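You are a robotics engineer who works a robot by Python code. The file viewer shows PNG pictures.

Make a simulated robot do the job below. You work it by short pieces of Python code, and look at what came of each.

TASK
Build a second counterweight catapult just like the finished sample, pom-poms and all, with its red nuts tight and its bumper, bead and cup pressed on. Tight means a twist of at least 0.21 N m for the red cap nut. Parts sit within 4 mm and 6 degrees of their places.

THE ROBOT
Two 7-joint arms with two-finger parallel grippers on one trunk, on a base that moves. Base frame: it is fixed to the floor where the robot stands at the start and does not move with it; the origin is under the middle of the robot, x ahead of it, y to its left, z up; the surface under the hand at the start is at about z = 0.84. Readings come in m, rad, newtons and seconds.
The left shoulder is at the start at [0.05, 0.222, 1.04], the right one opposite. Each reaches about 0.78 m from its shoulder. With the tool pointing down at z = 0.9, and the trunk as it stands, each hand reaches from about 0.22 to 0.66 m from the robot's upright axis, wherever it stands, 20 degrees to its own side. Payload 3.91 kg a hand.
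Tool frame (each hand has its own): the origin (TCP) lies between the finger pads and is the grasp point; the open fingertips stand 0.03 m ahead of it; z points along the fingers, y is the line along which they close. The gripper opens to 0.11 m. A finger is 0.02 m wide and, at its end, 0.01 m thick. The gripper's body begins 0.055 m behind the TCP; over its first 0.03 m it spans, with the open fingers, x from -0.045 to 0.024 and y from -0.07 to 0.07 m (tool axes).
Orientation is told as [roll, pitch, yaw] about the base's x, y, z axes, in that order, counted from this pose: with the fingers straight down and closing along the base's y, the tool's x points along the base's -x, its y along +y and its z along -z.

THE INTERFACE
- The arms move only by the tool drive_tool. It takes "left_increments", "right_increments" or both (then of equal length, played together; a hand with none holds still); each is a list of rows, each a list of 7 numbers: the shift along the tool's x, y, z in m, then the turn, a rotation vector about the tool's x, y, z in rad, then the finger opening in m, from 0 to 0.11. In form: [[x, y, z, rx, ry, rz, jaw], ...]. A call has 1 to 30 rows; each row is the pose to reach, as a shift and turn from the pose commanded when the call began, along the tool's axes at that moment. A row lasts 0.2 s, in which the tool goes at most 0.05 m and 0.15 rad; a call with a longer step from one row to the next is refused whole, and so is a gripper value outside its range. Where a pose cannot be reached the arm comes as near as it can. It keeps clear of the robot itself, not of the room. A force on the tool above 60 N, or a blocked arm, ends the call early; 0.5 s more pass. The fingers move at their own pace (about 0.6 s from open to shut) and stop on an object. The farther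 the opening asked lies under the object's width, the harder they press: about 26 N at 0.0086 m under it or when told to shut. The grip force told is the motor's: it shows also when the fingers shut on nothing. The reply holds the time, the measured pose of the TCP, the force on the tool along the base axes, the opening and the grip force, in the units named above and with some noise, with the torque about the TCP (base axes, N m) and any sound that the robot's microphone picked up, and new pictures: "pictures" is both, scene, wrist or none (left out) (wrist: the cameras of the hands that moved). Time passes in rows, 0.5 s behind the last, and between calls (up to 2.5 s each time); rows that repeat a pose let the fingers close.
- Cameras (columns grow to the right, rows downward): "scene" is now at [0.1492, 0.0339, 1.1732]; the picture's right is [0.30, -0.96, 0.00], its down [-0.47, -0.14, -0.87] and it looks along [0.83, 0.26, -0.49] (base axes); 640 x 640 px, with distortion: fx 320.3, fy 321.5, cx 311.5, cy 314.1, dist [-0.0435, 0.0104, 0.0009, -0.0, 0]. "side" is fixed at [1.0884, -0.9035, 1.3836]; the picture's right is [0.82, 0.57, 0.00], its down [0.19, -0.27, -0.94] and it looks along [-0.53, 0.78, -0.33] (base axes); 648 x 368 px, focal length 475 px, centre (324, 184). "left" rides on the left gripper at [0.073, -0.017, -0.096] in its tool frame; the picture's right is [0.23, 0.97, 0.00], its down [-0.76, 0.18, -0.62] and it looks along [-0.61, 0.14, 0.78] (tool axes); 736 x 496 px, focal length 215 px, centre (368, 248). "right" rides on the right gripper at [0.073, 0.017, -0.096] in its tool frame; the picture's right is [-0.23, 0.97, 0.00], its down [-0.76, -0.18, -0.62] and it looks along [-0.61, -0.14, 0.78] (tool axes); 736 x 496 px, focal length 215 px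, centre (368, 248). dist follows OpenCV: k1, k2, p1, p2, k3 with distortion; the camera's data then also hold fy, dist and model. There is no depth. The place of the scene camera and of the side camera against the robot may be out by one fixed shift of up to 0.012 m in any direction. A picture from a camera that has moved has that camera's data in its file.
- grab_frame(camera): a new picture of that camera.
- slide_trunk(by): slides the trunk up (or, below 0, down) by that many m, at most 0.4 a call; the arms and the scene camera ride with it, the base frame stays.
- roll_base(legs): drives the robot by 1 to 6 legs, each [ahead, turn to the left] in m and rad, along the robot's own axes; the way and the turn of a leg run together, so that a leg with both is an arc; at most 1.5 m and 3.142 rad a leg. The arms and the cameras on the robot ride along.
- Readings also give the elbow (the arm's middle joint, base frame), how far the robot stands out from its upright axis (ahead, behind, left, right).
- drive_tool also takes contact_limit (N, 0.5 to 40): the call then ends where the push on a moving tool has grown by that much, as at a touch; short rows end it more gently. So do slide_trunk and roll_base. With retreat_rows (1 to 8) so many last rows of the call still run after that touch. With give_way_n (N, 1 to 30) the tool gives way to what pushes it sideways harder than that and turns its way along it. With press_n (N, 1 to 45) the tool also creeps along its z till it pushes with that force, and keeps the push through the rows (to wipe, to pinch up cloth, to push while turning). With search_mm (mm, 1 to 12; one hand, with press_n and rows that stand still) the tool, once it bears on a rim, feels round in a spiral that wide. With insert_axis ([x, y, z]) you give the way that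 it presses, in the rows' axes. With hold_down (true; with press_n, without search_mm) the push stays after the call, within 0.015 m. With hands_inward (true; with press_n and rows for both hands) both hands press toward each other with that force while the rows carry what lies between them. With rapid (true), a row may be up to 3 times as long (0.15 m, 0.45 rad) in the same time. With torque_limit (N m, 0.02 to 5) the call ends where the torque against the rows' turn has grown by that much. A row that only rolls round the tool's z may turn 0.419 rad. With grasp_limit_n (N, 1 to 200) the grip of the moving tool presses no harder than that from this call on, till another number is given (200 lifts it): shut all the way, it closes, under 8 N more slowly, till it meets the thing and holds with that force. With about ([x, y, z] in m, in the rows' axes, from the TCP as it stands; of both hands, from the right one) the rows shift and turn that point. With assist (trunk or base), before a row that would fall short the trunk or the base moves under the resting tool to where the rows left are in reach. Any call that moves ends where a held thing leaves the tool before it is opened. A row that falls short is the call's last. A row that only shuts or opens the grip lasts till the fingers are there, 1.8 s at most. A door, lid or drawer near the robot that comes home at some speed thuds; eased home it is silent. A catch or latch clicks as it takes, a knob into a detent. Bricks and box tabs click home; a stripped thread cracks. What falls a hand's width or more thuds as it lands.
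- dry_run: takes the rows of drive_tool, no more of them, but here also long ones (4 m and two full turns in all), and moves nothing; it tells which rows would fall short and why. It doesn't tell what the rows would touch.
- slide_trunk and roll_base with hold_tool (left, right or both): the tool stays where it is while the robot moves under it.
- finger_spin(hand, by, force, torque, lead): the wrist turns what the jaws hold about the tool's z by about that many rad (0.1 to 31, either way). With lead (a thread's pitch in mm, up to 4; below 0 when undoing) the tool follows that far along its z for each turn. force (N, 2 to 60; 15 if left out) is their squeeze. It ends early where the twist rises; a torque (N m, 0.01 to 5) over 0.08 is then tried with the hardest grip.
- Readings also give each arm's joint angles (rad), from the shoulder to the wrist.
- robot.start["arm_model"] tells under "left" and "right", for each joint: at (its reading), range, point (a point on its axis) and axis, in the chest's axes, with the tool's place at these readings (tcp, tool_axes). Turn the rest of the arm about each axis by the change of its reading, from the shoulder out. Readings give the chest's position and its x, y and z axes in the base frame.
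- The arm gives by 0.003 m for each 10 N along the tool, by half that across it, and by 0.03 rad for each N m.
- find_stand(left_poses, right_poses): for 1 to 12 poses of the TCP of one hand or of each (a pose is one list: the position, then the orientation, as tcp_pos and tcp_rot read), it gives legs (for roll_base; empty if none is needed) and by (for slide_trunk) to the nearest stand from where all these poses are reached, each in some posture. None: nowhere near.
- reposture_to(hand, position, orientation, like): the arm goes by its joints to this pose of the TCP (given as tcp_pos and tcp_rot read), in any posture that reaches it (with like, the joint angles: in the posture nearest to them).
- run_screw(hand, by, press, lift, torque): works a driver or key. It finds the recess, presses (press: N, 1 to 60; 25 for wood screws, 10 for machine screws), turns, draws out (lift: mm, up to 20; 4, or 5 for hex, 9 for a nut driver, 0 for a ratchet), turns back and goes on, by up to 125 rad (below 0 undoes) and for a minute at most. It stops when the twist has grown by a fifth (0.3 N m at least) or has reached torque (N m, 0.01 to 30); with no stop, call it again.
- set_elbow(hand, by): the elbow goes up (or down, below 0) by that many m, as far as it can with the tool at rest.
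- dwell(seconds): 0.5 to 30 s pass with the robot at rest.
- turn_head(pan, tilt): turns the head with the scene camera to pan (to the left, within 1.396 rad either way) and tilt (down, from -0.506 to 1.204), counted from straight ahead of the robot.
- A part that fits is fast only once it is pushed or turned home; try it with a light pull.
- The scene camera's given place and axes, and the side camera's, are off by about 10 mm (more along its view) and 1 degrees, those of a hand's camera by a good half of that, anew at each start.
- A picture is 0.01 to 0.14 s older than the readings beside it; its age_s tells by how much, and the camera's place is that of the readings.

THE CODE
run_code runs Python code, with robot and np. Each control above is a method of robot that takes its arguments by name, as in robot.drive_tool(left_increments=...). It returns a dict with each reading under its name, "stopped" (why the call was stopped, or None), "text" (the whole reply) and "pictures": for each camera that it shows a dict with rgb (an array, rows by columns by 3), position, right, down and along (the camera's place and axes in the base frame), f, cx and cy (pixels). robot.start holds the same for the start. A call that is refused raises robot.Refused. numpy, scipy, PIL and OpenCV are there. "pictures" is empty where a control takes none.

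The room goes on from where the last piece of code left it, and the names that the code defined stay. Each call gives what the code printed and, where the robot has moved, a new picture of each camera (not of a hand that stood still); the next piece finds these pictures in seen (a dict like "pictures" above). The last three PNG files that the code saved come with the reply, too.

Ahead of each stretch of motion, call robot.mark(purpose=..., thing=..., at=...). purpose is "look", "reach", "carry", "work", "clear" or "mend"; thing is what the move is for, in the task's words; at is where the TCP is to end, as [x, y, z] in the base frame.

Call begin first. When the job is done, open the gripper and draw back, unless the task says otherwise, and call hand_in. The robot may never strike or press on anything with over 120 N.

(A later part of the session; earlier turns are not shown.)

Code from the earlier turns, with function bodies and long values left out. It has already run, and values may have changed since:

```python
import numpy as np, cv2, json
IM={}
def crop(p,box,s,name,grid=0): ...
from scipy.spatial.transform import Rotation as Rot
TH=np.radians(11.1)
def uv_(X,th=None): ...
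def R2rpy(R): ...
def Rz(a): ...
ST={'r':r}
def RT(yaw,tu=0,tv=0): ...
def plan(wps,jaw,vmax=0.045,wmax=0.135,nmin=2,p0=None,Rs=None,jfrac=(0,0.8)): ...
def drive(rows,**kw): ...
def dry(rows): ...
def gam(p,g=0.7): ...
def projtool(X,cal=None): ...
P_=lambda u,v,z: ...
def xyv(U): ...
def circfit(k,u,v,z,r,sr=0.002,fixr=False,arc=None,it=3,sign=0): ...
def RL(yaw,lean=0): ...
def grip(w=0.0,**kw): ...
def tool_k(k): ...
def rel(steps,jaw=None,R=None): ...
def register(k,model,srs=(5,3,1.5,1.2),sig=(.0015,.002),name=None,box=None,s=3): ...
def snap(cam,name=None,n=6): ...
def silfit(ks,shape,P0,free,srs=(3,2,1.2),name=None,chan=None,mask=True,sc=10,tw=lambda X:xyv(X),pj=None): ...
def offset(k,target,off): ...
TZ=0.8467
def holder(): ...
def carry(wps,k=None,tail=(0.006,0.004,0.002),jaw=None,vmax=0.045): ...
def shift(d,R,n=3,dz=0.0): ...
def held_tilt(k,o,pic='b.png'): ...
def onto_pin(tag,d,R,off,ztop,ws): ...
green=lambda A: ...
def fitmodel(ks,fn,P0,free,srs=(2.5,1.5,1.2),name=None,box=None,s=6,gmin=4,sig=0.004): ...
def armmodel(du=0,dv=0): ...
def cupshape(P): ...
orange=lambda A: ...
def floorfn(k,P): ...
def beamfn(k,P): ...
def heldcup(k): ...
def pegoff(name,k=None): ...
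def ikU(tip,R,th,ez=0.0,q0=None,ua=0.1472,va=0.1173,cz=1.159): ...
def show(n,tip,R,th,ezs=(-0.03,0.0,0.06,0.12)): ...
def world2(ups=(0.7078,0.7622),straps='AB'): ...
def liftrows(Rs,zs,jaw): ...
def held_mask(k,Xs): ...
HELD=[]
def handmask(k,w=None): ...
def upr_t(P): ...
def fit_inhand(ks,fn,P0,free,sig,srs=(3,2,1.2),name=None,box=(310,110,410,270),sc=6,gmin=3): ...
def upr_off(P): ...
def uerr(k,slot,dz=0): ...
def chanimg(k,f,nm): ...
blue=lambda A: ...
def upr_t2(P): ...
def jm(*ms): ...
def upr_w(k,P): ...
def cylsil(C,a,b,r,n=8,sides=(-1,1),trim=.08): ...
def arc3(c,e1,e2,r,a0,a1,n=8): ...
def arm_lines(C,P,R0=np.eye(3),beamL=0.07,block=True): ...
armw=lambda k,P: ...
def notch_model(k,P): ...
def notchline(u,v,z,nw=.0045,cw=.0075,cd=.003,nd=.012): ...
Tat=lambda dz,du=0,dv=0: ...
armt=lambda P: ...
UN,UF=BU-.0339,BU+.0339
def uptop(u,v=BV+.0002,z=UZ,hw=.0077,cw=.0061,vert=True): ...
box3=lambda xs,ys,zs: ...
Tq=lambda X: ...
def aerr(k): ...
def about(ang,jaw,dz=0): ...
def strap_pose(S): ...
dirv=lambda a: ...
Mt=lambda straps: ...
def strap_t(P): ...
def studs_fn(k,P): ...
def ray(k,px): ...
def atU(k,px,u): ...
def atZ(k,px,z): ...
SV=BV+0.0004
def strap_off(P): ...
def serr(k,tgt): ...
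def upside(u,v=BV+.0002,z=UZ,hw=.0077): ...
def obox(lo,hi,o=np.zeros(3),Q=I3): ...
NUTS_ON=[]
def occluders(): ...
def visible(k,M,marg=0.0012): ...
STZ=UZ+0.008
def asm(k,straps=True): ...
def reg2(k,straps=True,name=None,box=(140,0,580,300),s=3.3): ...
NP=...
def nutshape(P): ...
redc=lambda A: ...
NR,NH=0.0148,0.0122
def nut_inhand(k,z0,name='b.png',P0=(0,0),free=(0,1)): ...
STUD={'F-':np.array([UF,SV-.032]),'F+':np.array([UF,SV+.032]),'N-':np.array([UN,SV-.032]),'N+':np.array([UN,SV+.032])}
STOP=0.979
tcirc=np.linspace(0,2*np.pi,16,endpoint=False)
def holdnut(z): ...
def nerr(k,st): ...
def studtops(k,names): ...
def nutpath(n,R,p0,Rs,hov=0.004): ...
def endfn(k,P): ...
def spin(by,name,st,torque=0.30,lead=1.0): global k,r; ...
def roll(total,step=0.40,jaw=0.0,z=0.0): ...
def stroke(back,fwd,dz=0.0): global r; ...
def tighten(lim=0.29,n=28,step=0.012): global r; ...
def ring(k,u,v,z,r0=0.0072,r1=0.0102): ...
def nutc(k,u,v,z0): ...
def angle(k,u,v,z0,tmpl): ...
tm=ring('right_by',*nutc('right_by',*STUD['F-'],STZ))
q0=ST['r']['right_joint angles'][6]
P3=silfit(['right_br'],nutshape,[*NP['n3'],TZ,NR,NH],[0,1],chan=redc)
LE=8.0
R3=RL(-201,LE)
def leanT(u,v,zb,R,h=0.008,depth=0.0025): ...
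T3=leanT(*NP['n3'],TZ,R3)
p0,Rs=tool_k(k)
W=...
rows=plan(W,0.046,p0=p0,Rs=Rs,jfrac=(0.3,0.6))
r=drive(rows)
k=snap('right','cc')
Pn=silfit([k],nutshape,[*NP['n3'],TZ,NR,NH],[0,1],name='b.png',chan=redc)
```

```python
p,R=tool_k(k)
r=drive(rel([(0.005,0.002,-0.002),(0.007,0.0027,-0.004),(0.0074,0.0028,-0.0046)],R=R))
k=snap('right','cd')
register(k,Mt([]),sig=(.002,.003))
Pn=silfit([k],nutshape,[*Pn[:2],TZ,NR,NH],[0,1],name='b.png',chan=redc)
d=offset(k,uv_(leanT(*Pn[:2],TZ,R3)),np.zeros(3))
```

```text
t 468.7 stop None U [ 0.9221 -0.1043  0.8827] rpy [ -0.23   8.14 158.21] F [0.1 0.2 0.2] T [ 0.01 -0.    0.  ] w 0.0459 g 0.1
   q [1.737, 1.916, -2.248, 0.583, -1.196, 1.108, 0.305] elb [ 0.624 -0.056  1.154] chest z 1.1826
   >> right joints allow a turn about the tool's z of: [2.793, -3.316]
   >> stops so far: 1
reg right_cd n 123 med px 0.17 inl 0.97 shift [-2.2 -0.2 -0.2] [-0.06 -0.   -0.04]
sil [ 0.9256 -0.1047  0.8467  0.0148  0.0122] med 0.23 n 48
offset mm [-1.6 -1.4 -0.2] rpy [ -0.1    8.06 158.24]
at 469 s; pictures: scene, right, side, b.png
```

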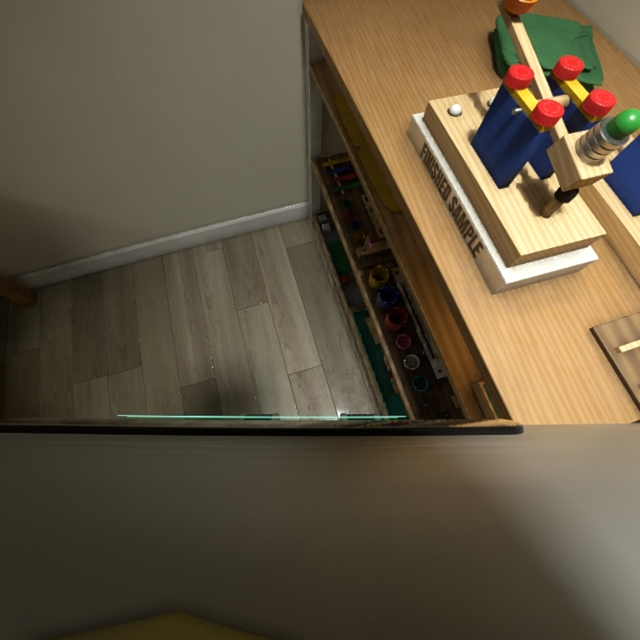

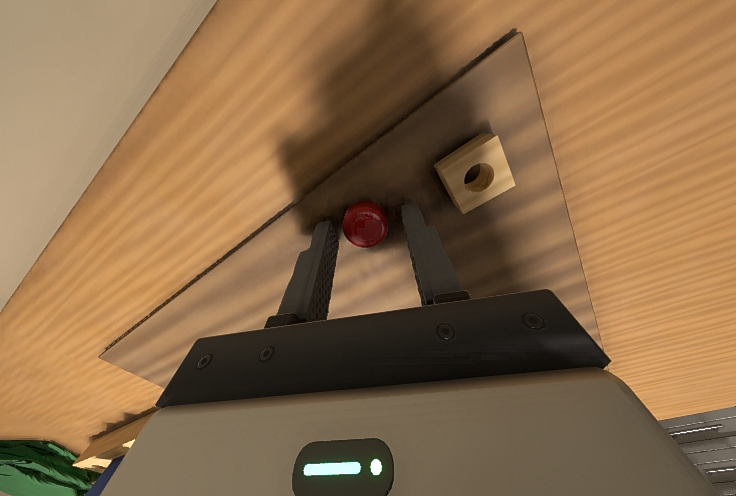

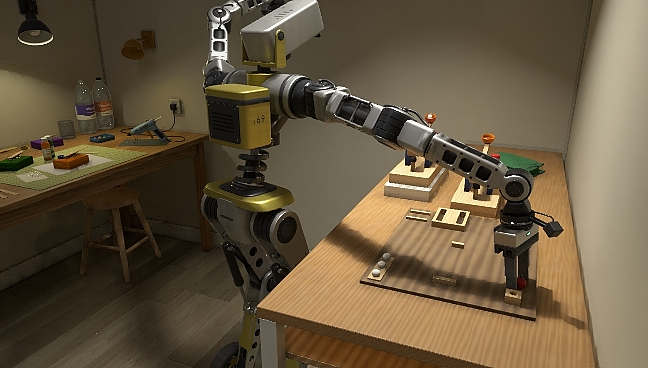

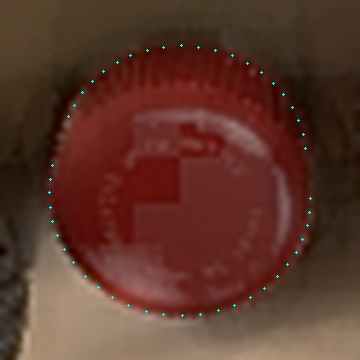

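```python
p,R=tool_k(k)
rows=rel([(0.0013,0.001,0),(0.0014,0.0011,0)],R=R); rows[1][6]=0.0
r=drive(rows)
k=snap('right','ce'); register(k,Mt([]),sig=(.002,.003)); p0,Rs=tool_k(k)
Pn=silfit([k],nutshape,[*Pn[:2],TZ,NR,NH],[0,1],name='b.png',chan=redc)
assert 0.028<r['right_gripper_width']<0.031
offN=Rs.T@(P_(*Pn[:2],TZ)-p0); upN=Rs.T@np.array([0,0,1.]); print(offN,upN)
lean=np.degrees(np.arctan2(upN[0],-upN[2])); print(lean)
R4=RL(-90,lean); print(uv_(R4@upN))
st=np.array([0.7487,0.3951]); T=P_(*st,STOP)-R4@offN
robot.mark(purpose="carry",thing="fourth red nut",at=list(map(float,T-[0,0,0.003])))
W=[(p0+xyv((-0.006,0.007,0.04)),Rs),(P_(0.85,0.07,1.01),RL(-160,lean)),(P_(0.765,0.275,1.075),RL(-115,lean)),(P_(0.748,0.355,1.074),RL(-98,lean)),(T+xyv((0.0,-0.004,0.036)),R4),(T+[0,0,0.020],R4),(T+[0,0,0.004],R4)]
r=carry(W,k=k,tail=(0.004,0.002))
k=snap('right','cf')
QN=Rot.from_rotvec([0,-np.radians(lean),0]).as_matrix()
def nut_lean(k,name='b.png',free=(0,1)):
    sv=HELD[:]; HELD[:]=[]
    P=silfit([k],nutshape,[0,0,0,NR,NH],list(free),name=name,chan=redc,pj=lambda kk,X:projtool((X*np.array([1,1,-1]))@QN.T+offN)); HELD[:]=sv
    return QN@(P[:3]*[1,1,-1])+offN
oN=nut_lean(k); print(oN)
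HELD[:]=[np.vstack([np.c_[.0165*np.cos(tcirc),.0165*np.sin(tcirc),np.full(16,zz)] for zz in (-.013,.001)])@QN.T+offN]
reg2(k,name='a.png')
def lerr(k):
    p,R=tool_k(k); d=uv_(p+R@oN)-np.r_[st,STOP]; print('nut underside vs stud top',np.round(d*1e3,1),'tilt',np.round(np.degrees(uv_(R@QN@np.array([0,0,-1.]))[:2]),2)); return d
d=lerr(k)
```

```text
t 469.8 stop None U [ 0.924  -0.1025  0.8817] rpy [ -0.17   8.14 158.21] F [-0.1 -0.1  0. ] T [ 0.03 -0.02  0.02] w 0.0295 g 26.4
   q [1.747, 1.908, -2.262, 0.576, -1.192, 1.108, 0.309] elb [ 0.627 -0.046  1.156] chest z 1.1826
   >> right joints allow a turn about the tool's z of: [2.793, -3.316]
   >> stops so far: 1
reg right_ce n 121 med px 0.1 inl 0.94 shift [-1.6 -0.1 -0.4] [-0.04  0.01  0.02]
sil [ 0.926  -0.1033  0.8467  0.0148  0.0122] med 0.21 n 27
[-0.0008 -0.      0.0361] [ 0.1419 -0.0017 -0.9899]
8.160624190344143
[-0.0017  0.      1.    ]
dry: 21 every row is in reach
t 474.3 stop None U [0.7502 0.3913 1.0203] rpy [ -0.17   8.02 -90.05] F [ 0.  -0.4 -0.1] T [-0.04 -0.04 -0.02] w 0.0295 g 26.2
   q [1.119, 1.395, -0.944, 1.489, -1.632, 1.607, -0.211] elb [0.67  0.092 1.165] chest z 1.18
   >> right joints allow a turn about the tool's z of: [3.142, -2.793]
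   >> stops so far: 1
sil [-0.0001 -0.0002  0.      0.0148  0.0122] med 0.16 n 22
[-0.0009 -0.0002  0.0361]
reg right_cf n 130 med px 0.18 inl 0.85 shift [-0.8  1.9 -0.7] [-0.21 -0.05  0.21]
nut underside vs stud top [ 1.6 -0.8  6.3] tilt [0.1  0.31]
at 474 s; pictures: scene, right, side, b.png, a.png
```

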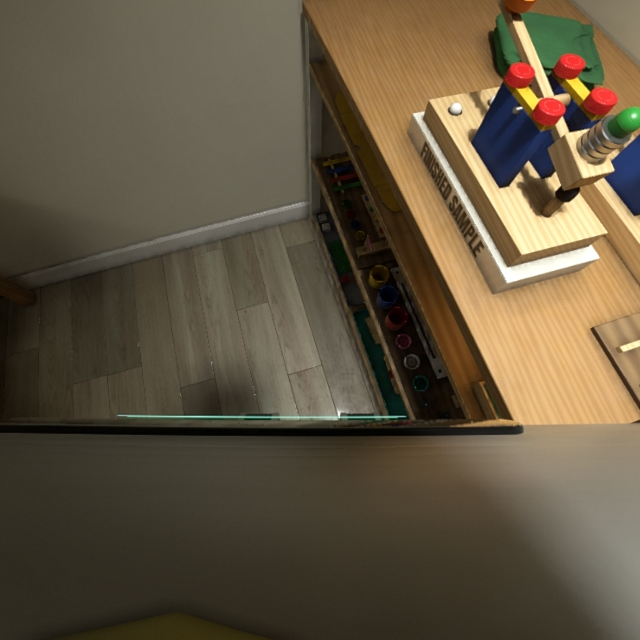

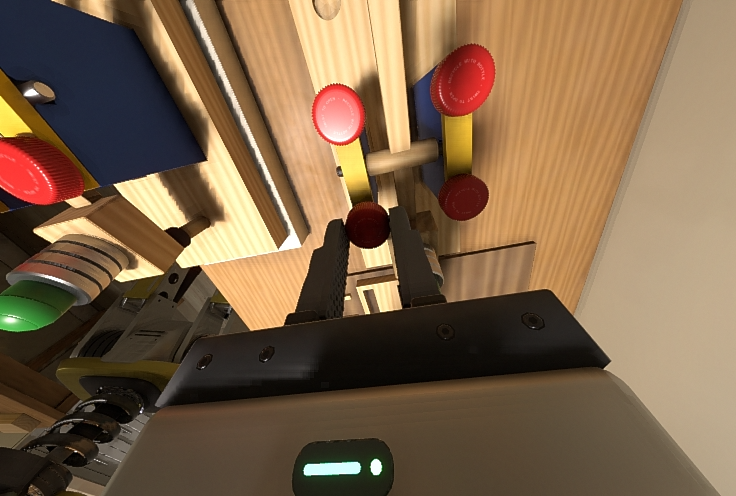

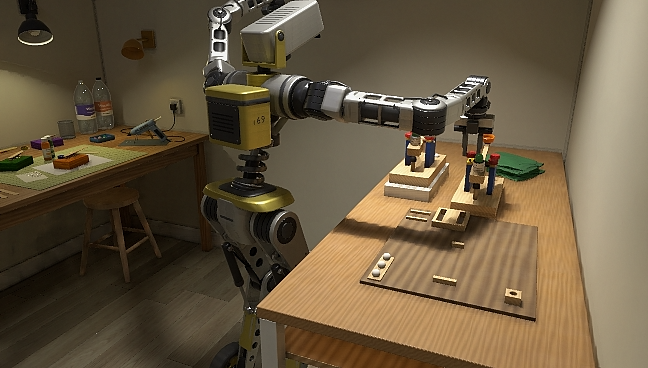

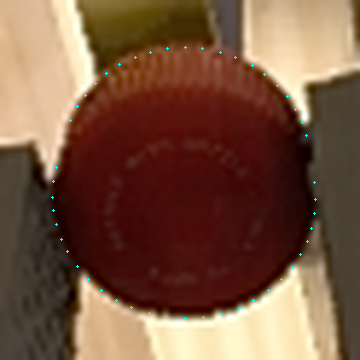

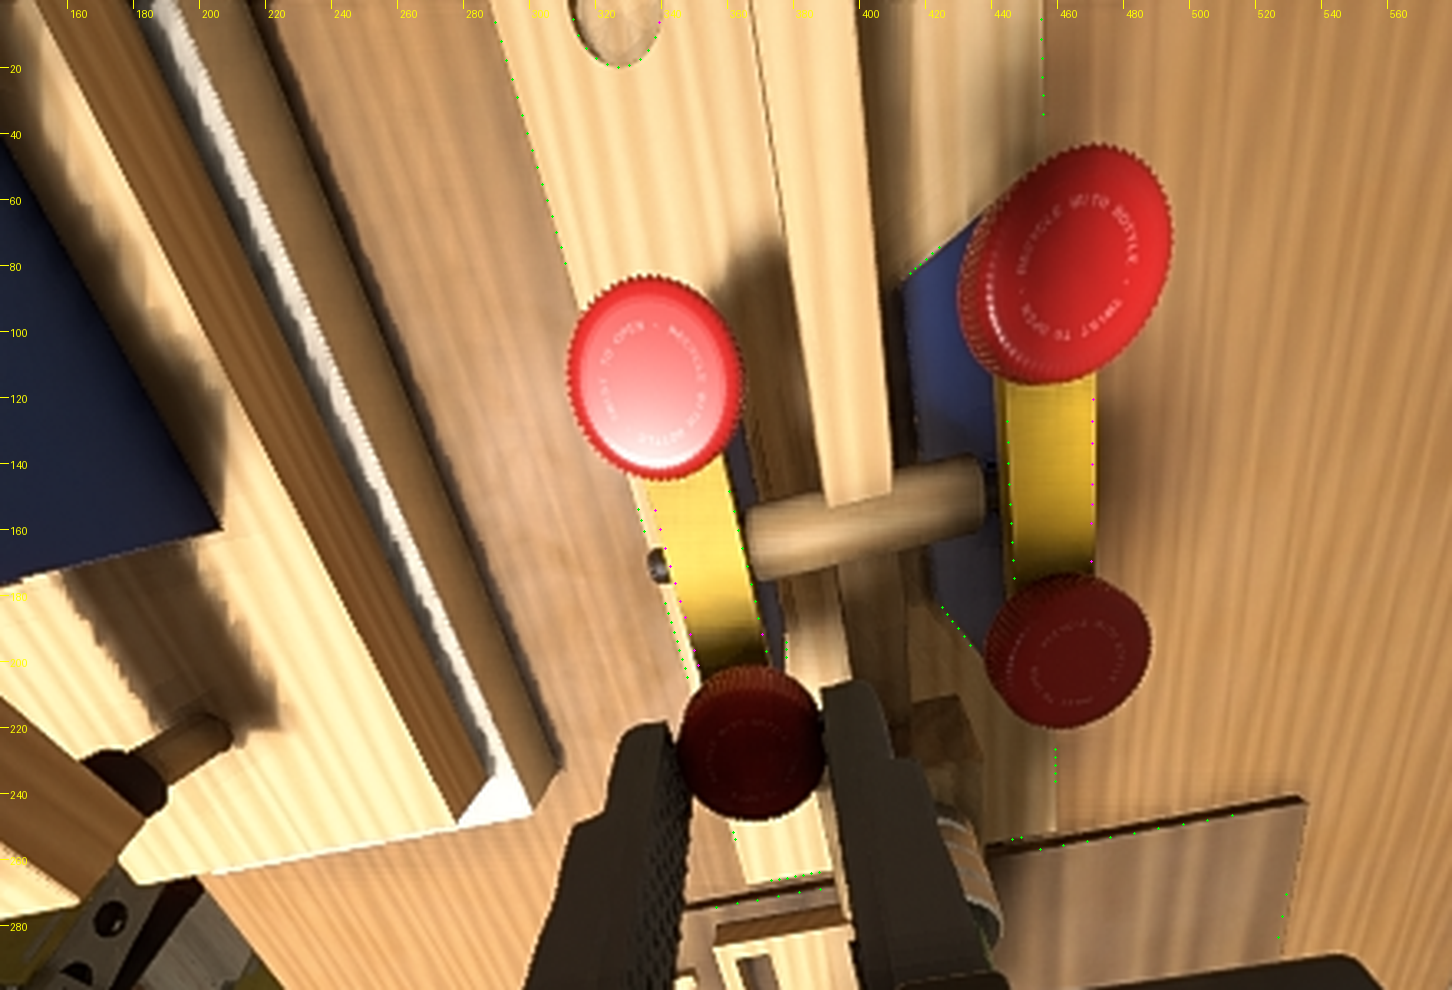

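```python
sv=HELD[:]; HELD[:]=[]
Pq=silfit([k],nutshape,[*STUD['N+'],STZ,NR,NH],[0,1],chan=redc); Pq2=silfit(['right_cb'],nutshape,[*STUD['N+'],STZ,NR,NH],[0,1],chan=redc)
c_=circfit('right_cb',UN,SV-.032,STZ,0.0038,0.0012,fixr=True); print(c_)
crop(gam(IM['right_cb'],.6),(360,95,405,135),16,'a.png',5)
print(angle(k,*STUD['N+'],STZ,tm),angle('right_br',*NP['n3'],TZ,tm))
HELD[:]=sv
st=np.array([0.5*(Pq[0]+c_[0][0]),0.5*(Pq[1]+Pq2[1])-0.064]); print(st); d=lerr(k)
p,R=tool_k(k)
r=shift(-d[:2]*0.9,R,dz=-0.0035)
k=snap('right','cg'); reg2(k); d=lerr(k)
```

```text
sil [0.7486 0.4593 0.972  0.0148 0.0122] med 0.18 n 43
sil [0.7487 0.4586 0.972  0.0148 0.0122] med 0.07 n 26
(array([0.7477, 0.3949, 0.972 ]), 0.0038, 0.15967407716036647, 67)
(np.float64(273.0), 0.83) (np.float64(305.8), 0.91)
[0.7482 0.395 ]
nut underside vs stud top [ 2.1 -0.6  6.3] tilt [0.1  0.31]
t 475.1 stop None U [0.7489 0.3916 1.0166] rpy [ -0.17   8.14 -90.17] F [ 0.4  0.2 -0.2] T [-0.02 -0.04 -0.01] w 0.0295 g 25.9
   q [1.112, 1.391, -0.948, 1.489, -1.634, 1.595, -0.208] elb [0.672 0.092 1.16 ] chest z 1.18
   >> right joints allow a turn about the tool's z of: [3.142, -2.793]
   >> stops so far: 1
reg right_cg n 124 med px 0.23 inl 0.85 shift [-0.3  2.8 -0.2] [-0.2  -0.04  0.11]
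nut underside vs stud top [1.4 1.2 2.2] tilt [0.08 0.3 ]
at 475 s; pictures: scene, right, side, a.png
```

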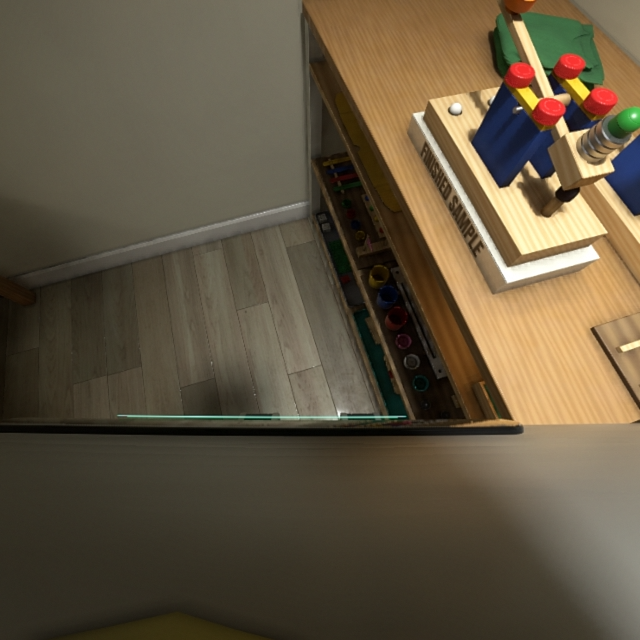

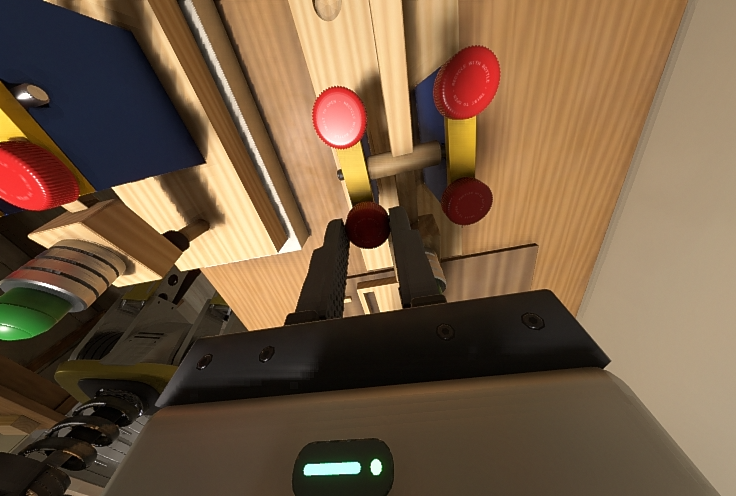

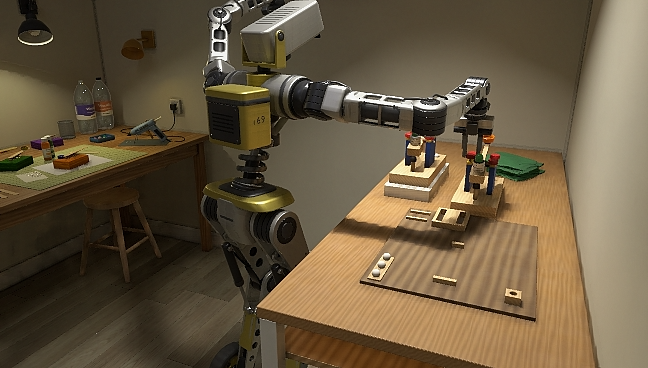

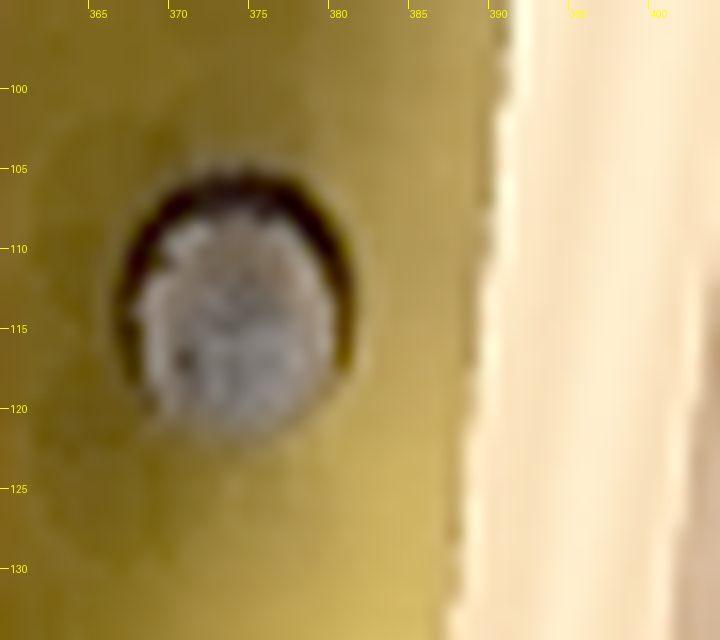

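```python
p,R=tool_k(k)
steps=[(-0.0013,-0.0009,-0.0002),(-0.0013,-0.0009,-0.0012)]+[(-0.0013,-0.0009,-z) for z in (0.0035,0.006,0.0085,0.011,0.0125)]
r=drive(rel(steps,R=R),contact_limit=4)
k=snap('right','ch'); oN=nut_lean(k); reg2(k); d=lerr(k)
p,R=tool_k(k); ez=R.T@np.array([0,0,-1.]); cpt=oN-0.008*ez
def vturn(total,step=0.145,pre=0.0015,lead=0.001):
    rows=[]
    for i,x in enumerate(roll(total,step)):
        a=x[5]; Q=Rot.from_rotvec(ez*a); t=cpt-Q.as_matrix()@cpt+ez*(pre*min(1,(i+1)/2)+lead*a/6.283)
        rows.append(list(map(float,np.r_[t,ez*a,0.0])))
    return rows
rows=vturn(3.0); print(len(rows)); d_=dry(rows)
```

```text
t 476.8 stop stopped in row 6 (right hand): the force on the tool changed by as much as was asked; the commanded pose now lies on the row's line, as far along as the tool got U [0.7481 0.391  1.01  ] rpy [ -0.17   8.14 -90.17] F [0.3 0.6 1.5] T [ 0.01  0.01 -0.01] w 0.0295 g 25.7
   q [1.094, 1.4, -0.951, 1.503, -1.63, 1.574, -0.201] elb [0.671 0.088 1.159] chest z 1.18
   >> right joints allow a turn about the tool's z of: [3.142, -2.793]
   >> stops so far: 1
   >> stopped in row 6 (right hand): the force on the tool changed by as much as was asked; the commanded pose now lies on the row's line, as far along as the tool got
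sil [-0.     -0.0002  0.      0.0148  0.0122] med 0.14 n 22
reg right_ch n 124 med px 0.24 inl 0.84 shift [ 1.   0.6 -1.6] [-0.24  0.06  0.18]
nut underside vs stud top [-0.3  0.1 -3.8] tilt [0.14 0.3 ]
23
dry: 23 every row is in reach
at 477 s; pictures: scene, right, side, b.png
```

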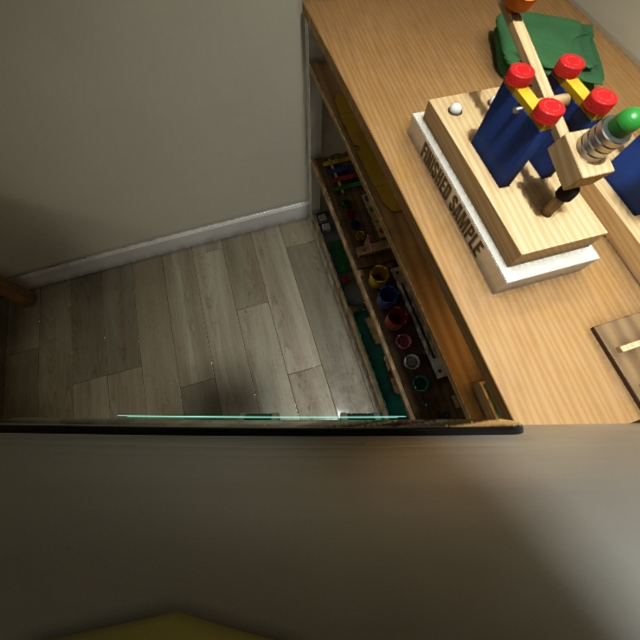

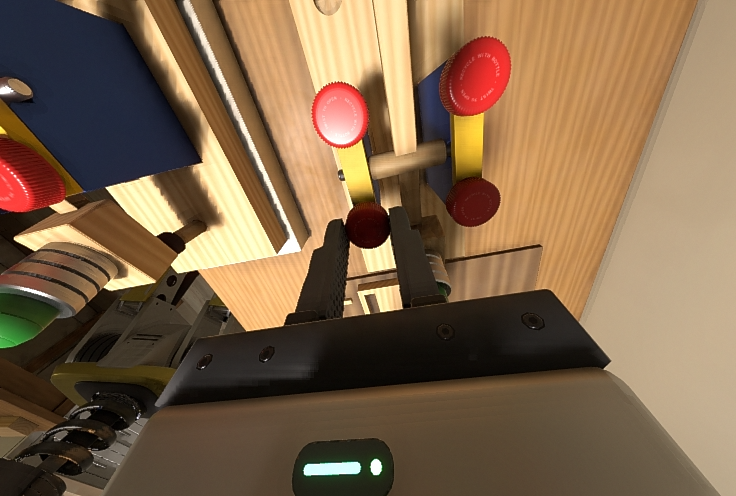

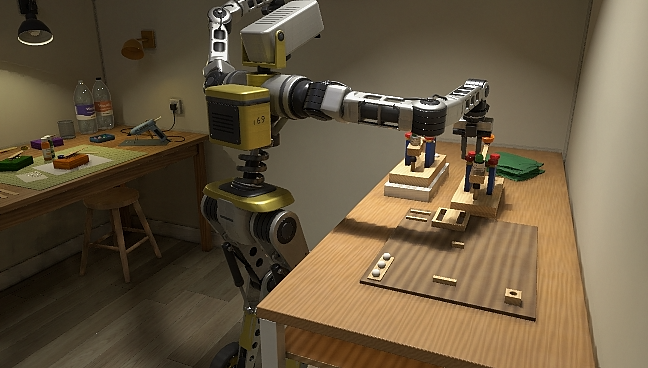

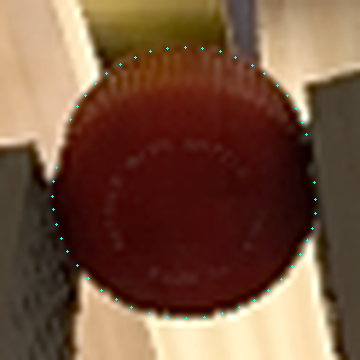

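```python
robot.mark(purpose="work",thing="fourth red nut",at=list(map(float,P_(*st,STZ+0.037))))
rows=vturn(3.0,pre=0.001)
r=drive(rows,torque_limit=0.15,contact_limit=12)
k=snap('right','ci'); oN=nut_lean(k); reg2(k,name='a.png'); d=lerr(k)
```

```text
t 481.8 stop None U [0.7458 0.3986 1.0101] rpy [-0.4   7.51 97.65] F [0.6 0.4 4. ] T [-0.05  0.03  0.01] w 0.0295 g 25.4
   q [1.155, 1.171, -0.906, 1.319, -1.852, 1.918, 2.78] elb [0.668 0.15  1.138] chest z 1.1792
   >> right joints allow a turn about the tool's z of: [0.175, -5.76]
   >> stops so far: 1
sil [ 0.0001 -0.0001  0.      0.0148  0.0122] med 0.15 n 27
reg right_ci n 139 med px 0.19 inl 0.95 shift [ 0.7  0.1 -1.4] [-0.13  0.11  0.66]
nut underside vs stud top [-0.1 -0.8 -4.7] tilt [-0.25 -0.57]
at 482 s; pictures: scene, right, side, b.png, a.png
```

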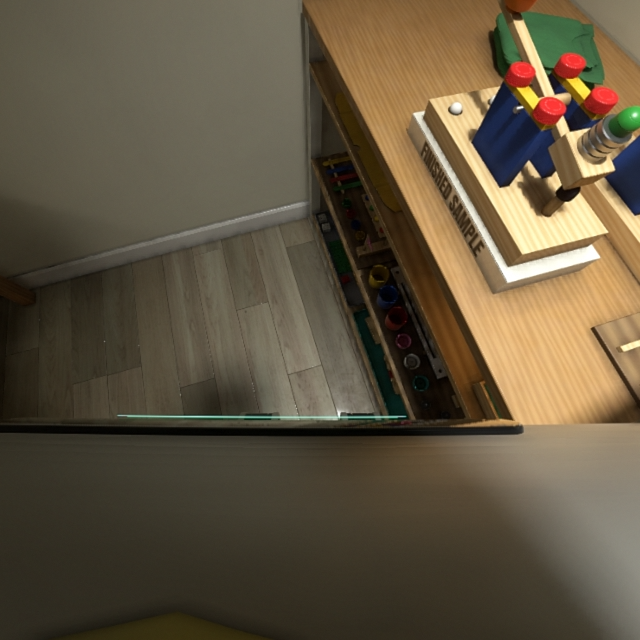

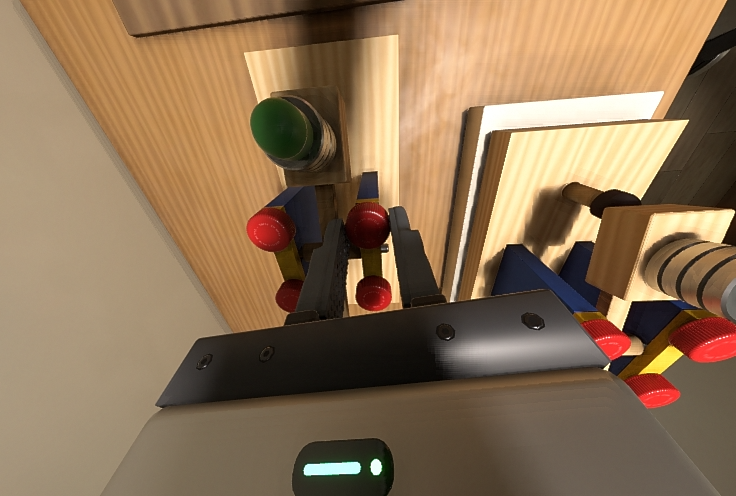

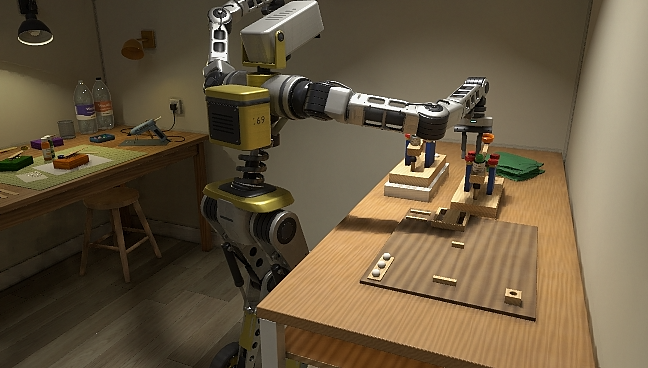

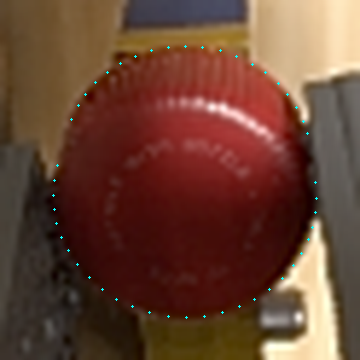

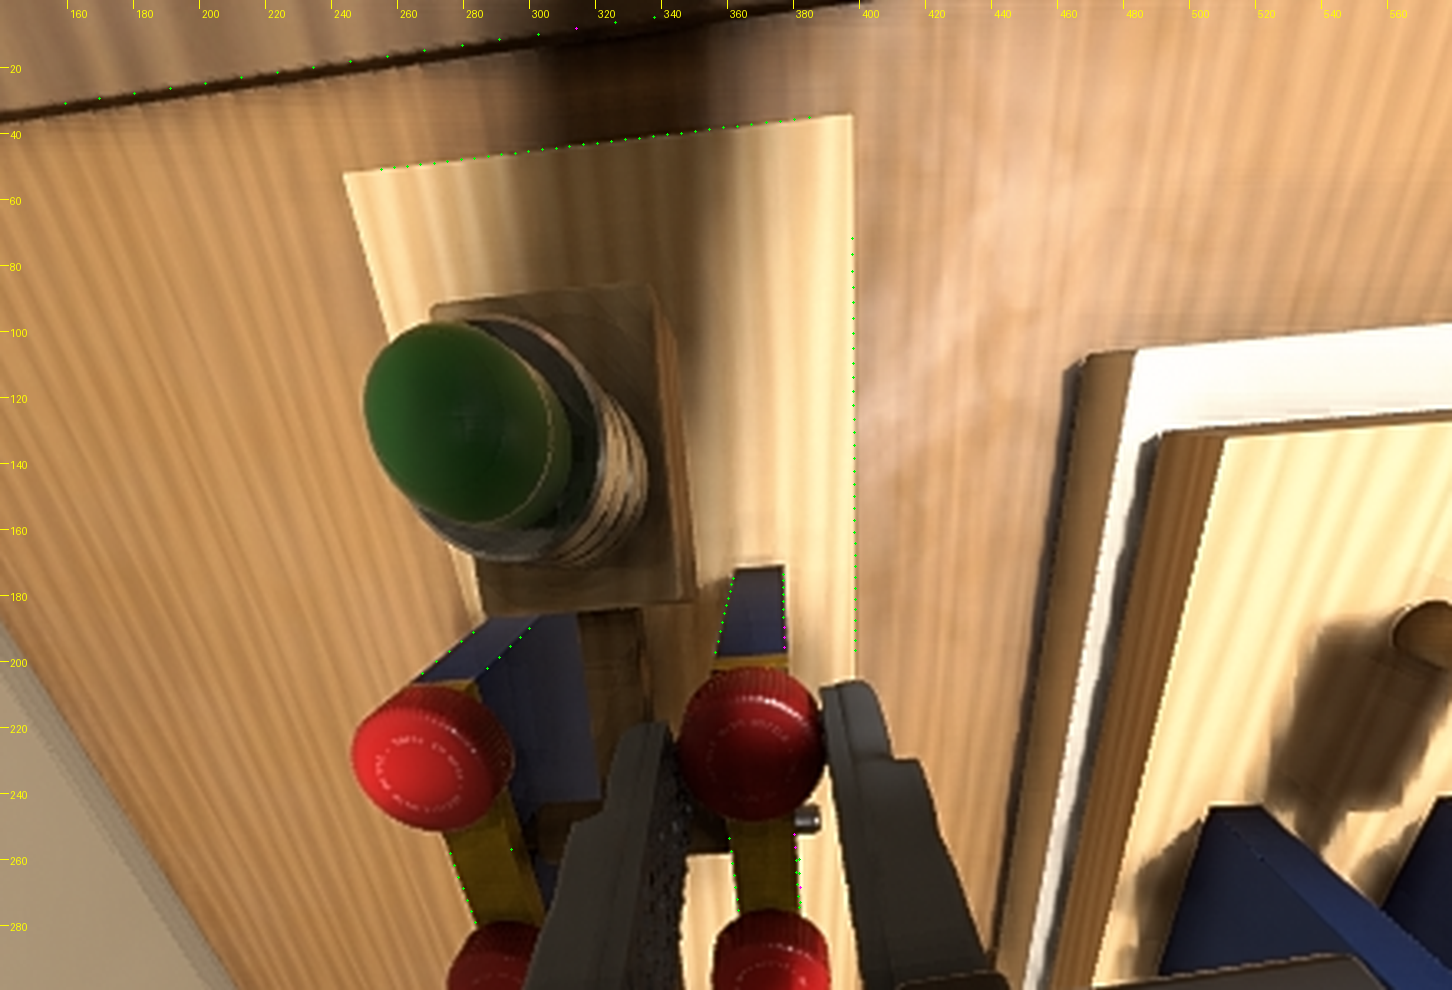

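```python
p,R=tool_k(k); yaw=np.degrees(R2rpy(Rz(-TH)@R))[2]; Rv=RT(yaw); Tv=P_(st[0],st[1]-0.0002,1.0105+0.002)
rv=Rot.from_matrix(R.T@Rv).as_rotvec(); t=R.T@(Tv-p); print(rv,t)
rows=[[0,0,-0.001,0,0,0,0.039]]+[list(map(float,np.r_[t*f,rv*f,0.039])) for f in (0.4,0.85,1.0)]
r=drive(rows)
k=snap('right','cj'); HELD[:]=[]; NUTS_ON[:]=[tuple(STUD[n]) for n in STUD]; reg2(k)
Pn=silfit([k],nutshape,[*st,STZ+0.003,NR,NH],[0,1],name='b.png',chan=redc)
p,R=tool_k(k); print('tool',uv_(p),'axis vs nut',np.round((uv_(p+R[:,2]*0.03)[:2]-Pn[:2])*1e3,1),np.degrees(R2rpy(Rz(-TH)@R)))
```

```text
[-0.0058 -0.1333  0.0004] [ 0.0037 -0.0006 -0.0018]
t 482.9 stop None U [0.7505 0.3941 1.0103] rpy [ 0.17 -0.17 97.99] F [-0.4 -0.4  0.5] T [0.   0.01 0.  ] w 0.039 g 0.0
   q [1.084, 1.265, -0.853, 1.395, -1.756, 1.789, 2.78] elb [0.67  0.123 1.141] chest z 1.1791
   >> right joints allow a turn about the tool's z of: [0.175, -5.76]
   >> stops so far: 1
reg right_cj n 102 med px 0.16 inl 0.98 shift [-0.3 -1.  -1.7] [-0.04  0.17  0.14]
sil [0.7484 0.395  0.975  0.0148 0.0122] med 0.14 n 43
tool [0.7494 0.3939 1.0106] axis vs nut [ 0.9 -1. ] [ 0.2882 -0.0972 98.1867]
at 483 s; pictures: scene, right, side, b.png
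```

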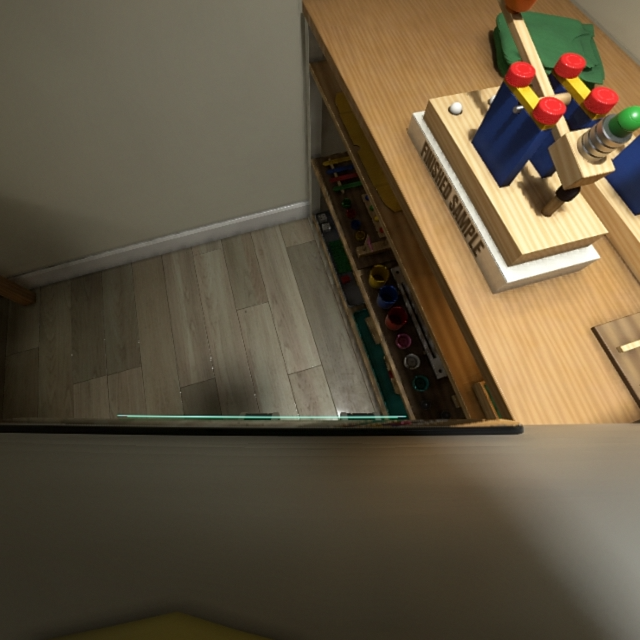

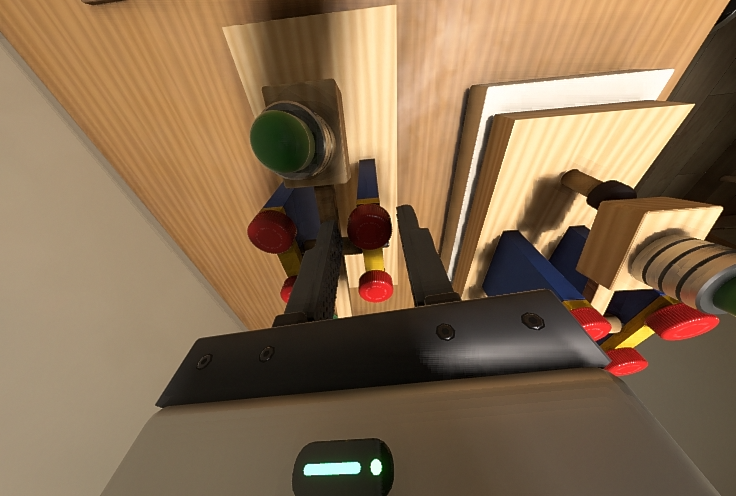

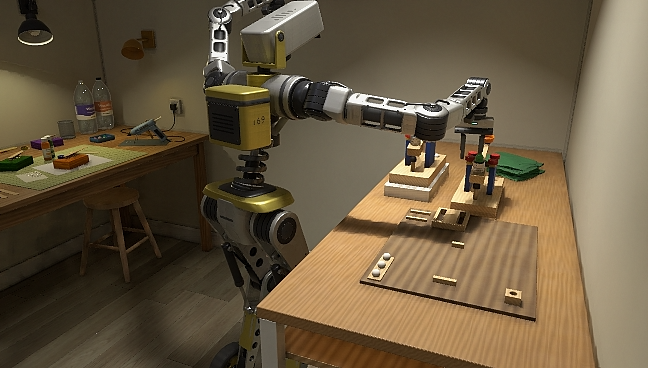

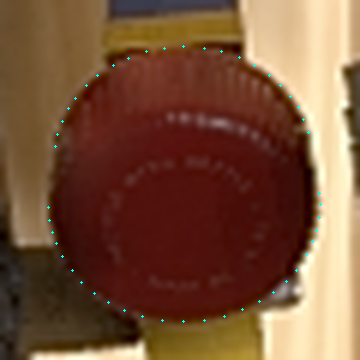

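```python
def stroke(back,fwd,dz=0.0,xy=(0,0)):
    global r
    rows=[[xy[0],xy[1],dz,0,0,0,0.039]]+[[xy[0],xy[1]]+x[2:] for x in roll(-back,0.41,0.039,z=dz)]; rows.append(rows[-1][:6]+[0.0245])
    d_=dry(rows); assert 'every row is in reach' in d_['text']
    r=drive(rows)
    assert r['stopped'] is None and 0.0275<r['right_gripper_width']<0.031, 'grip'
    if fwd:
        rows=roll(fwd,0.38,0.0245); d_=dry(rows); assert 'every row is in reach' in d_['text']
        r=drive(rows,torque_limit=0.12)
    return r
xy=R.T@xyv((-0.0008,0.0009,0)); tot=3.0
for i in range(3):
    r=stroke(5.65,5.65,dz=(0.0,0.0008,0.0008)[i],xy=(float(xy[0]),float(xy[1])) if i==0 else (0,0))
    if r['stopped']: break
    tot+=5.65
print(tot)
k=snap('right','ck'); HELD[:]=[]; PN=nut_inhand(k,0.036,free=(0,1,2)); holdnut(0.036); reg2(k,name='a.png'); d=nerr(k,st); print(uv_(tool_k(k)[0]))
```

```text
dry: 18 every row is in reach
t 487.2 stop None U [0.7463 0.396  1.0114] rpy [ 0.06  0.17 61.61] F [ 0.4 -0.1 -1.6] T [-0.01  0.01  0.  ] w 0.0296 g 13.6
   q [1.169, 1.281, -0.981, 1.4, -1.716, 1.752, -2.854] elb [0.666 0.119 1.152] chest z 1.1818
   >> right joints allow a turn about the tool's z of: [5.76, 0.0]
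   >> stops so far: 1
dry: 17 every row is in reach
t 491.7 stop None U [0.7487 0.3956 1.0114] rpy [ 0.06 -0.23 97.93] F [ 0.5 -0.3  0.1] T [ 0.01 -0.11  0.01] w 0.0292 g 13.3
   q [1.073, 1.262, -0.838, 1.398, -1.759, 1.791, 2.786] elb [0.669 0.123 1.143] chest z 1.1804
   >> right joints allow a turn about the tool's z of: [0.175, -5.76]
   >> stops so far: 1
dry: 18 every row is in reach
t 496.3 stop None U [0.7452 0.3958 1.0115] rpy [ 0.23 -0.23 61.89] F [ 0.6 -0.2  2. ] T [-0.04  0.01  0.  ] w 0.0291 g 12.3
   q [1.197, 1.288, -1.007, 1.403, -1.703, 1.749, -2.855] elb [0.669 0.123 1.153] chest z 1.1779
   >> right joints allow a turn about the tool's z of: [5.76, 0.0]
   >> stops so far: 1
dry: 17 every row is in reach
t 500.1 stop None U [0.747  0.3963 1.0101] rpy [ 0.   -0.06 98.11] F [ 1.1  0.1 -0.6] T [ 0.08 -0.23  0.04] w 0.0293 g 12.6
   q [1.075, 1.26, -0.843, 1.401, -1.763, 1.791, 2.787] elb [0.672 0.125 1.143] chest z 1.1798
   >> right joints allow a turn about the tool's z of: [0.175, -5.76]
   >> stops so far: 1
dry: 18 every row is in reach
t 505.4 stop None U [0.7465 0.3962 1.0102] rpy [ 0.06  0.   62.12] F [0.2 0.1 2.6] T [-0.08  0.03  0.01] w 0.0293 g 13.3
   q [1.182, 1.283, -0.99, 1.398, -1.712, 1.754, -2.861] elb [0.669 0.123 1.152] chest z 1.1776
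   >> right joints allow a turn about the tool's z of: [5.76, 0.0]
   >> stops so far: 1
dry: 17 every row is in reach
t 509.2 stop None U [0.7462 0.3952 1.009 ] rpy [-0.23  0.06 97.93] F [1.6 2.2 1.2] T [ 0.07 -0.15  0.06] w 0.0292 g 12.8
   q [1.112, 1.272, -0.906, 1.405, -1.744, 1.768, 2.796] elb [0.671 0.124 1.147] chest z 1.1813
   >> right joints allow a turn about the tool's z of: [0.175, -5.76]
   >> stops so far: 1
19.950000000000003
sil [ 0.001  -0.0001 -0.0364  0.0148  0.0122] med 0.08 n 26
reg right_ck n 113 med px 0.32 inl 0.79 shift [ 2.   1.4 -1.8] [-0.1   0.1   0.35]
nut underside vs stud top [-0.2  0.3 -7.1] axis vs stud [-0.4  1.3] rpy [-0.02  0.13 98.36]
[0.7477 0.3963 1.0082]
at 509 s; pictures: scene, right, side, b.png, a.png
```

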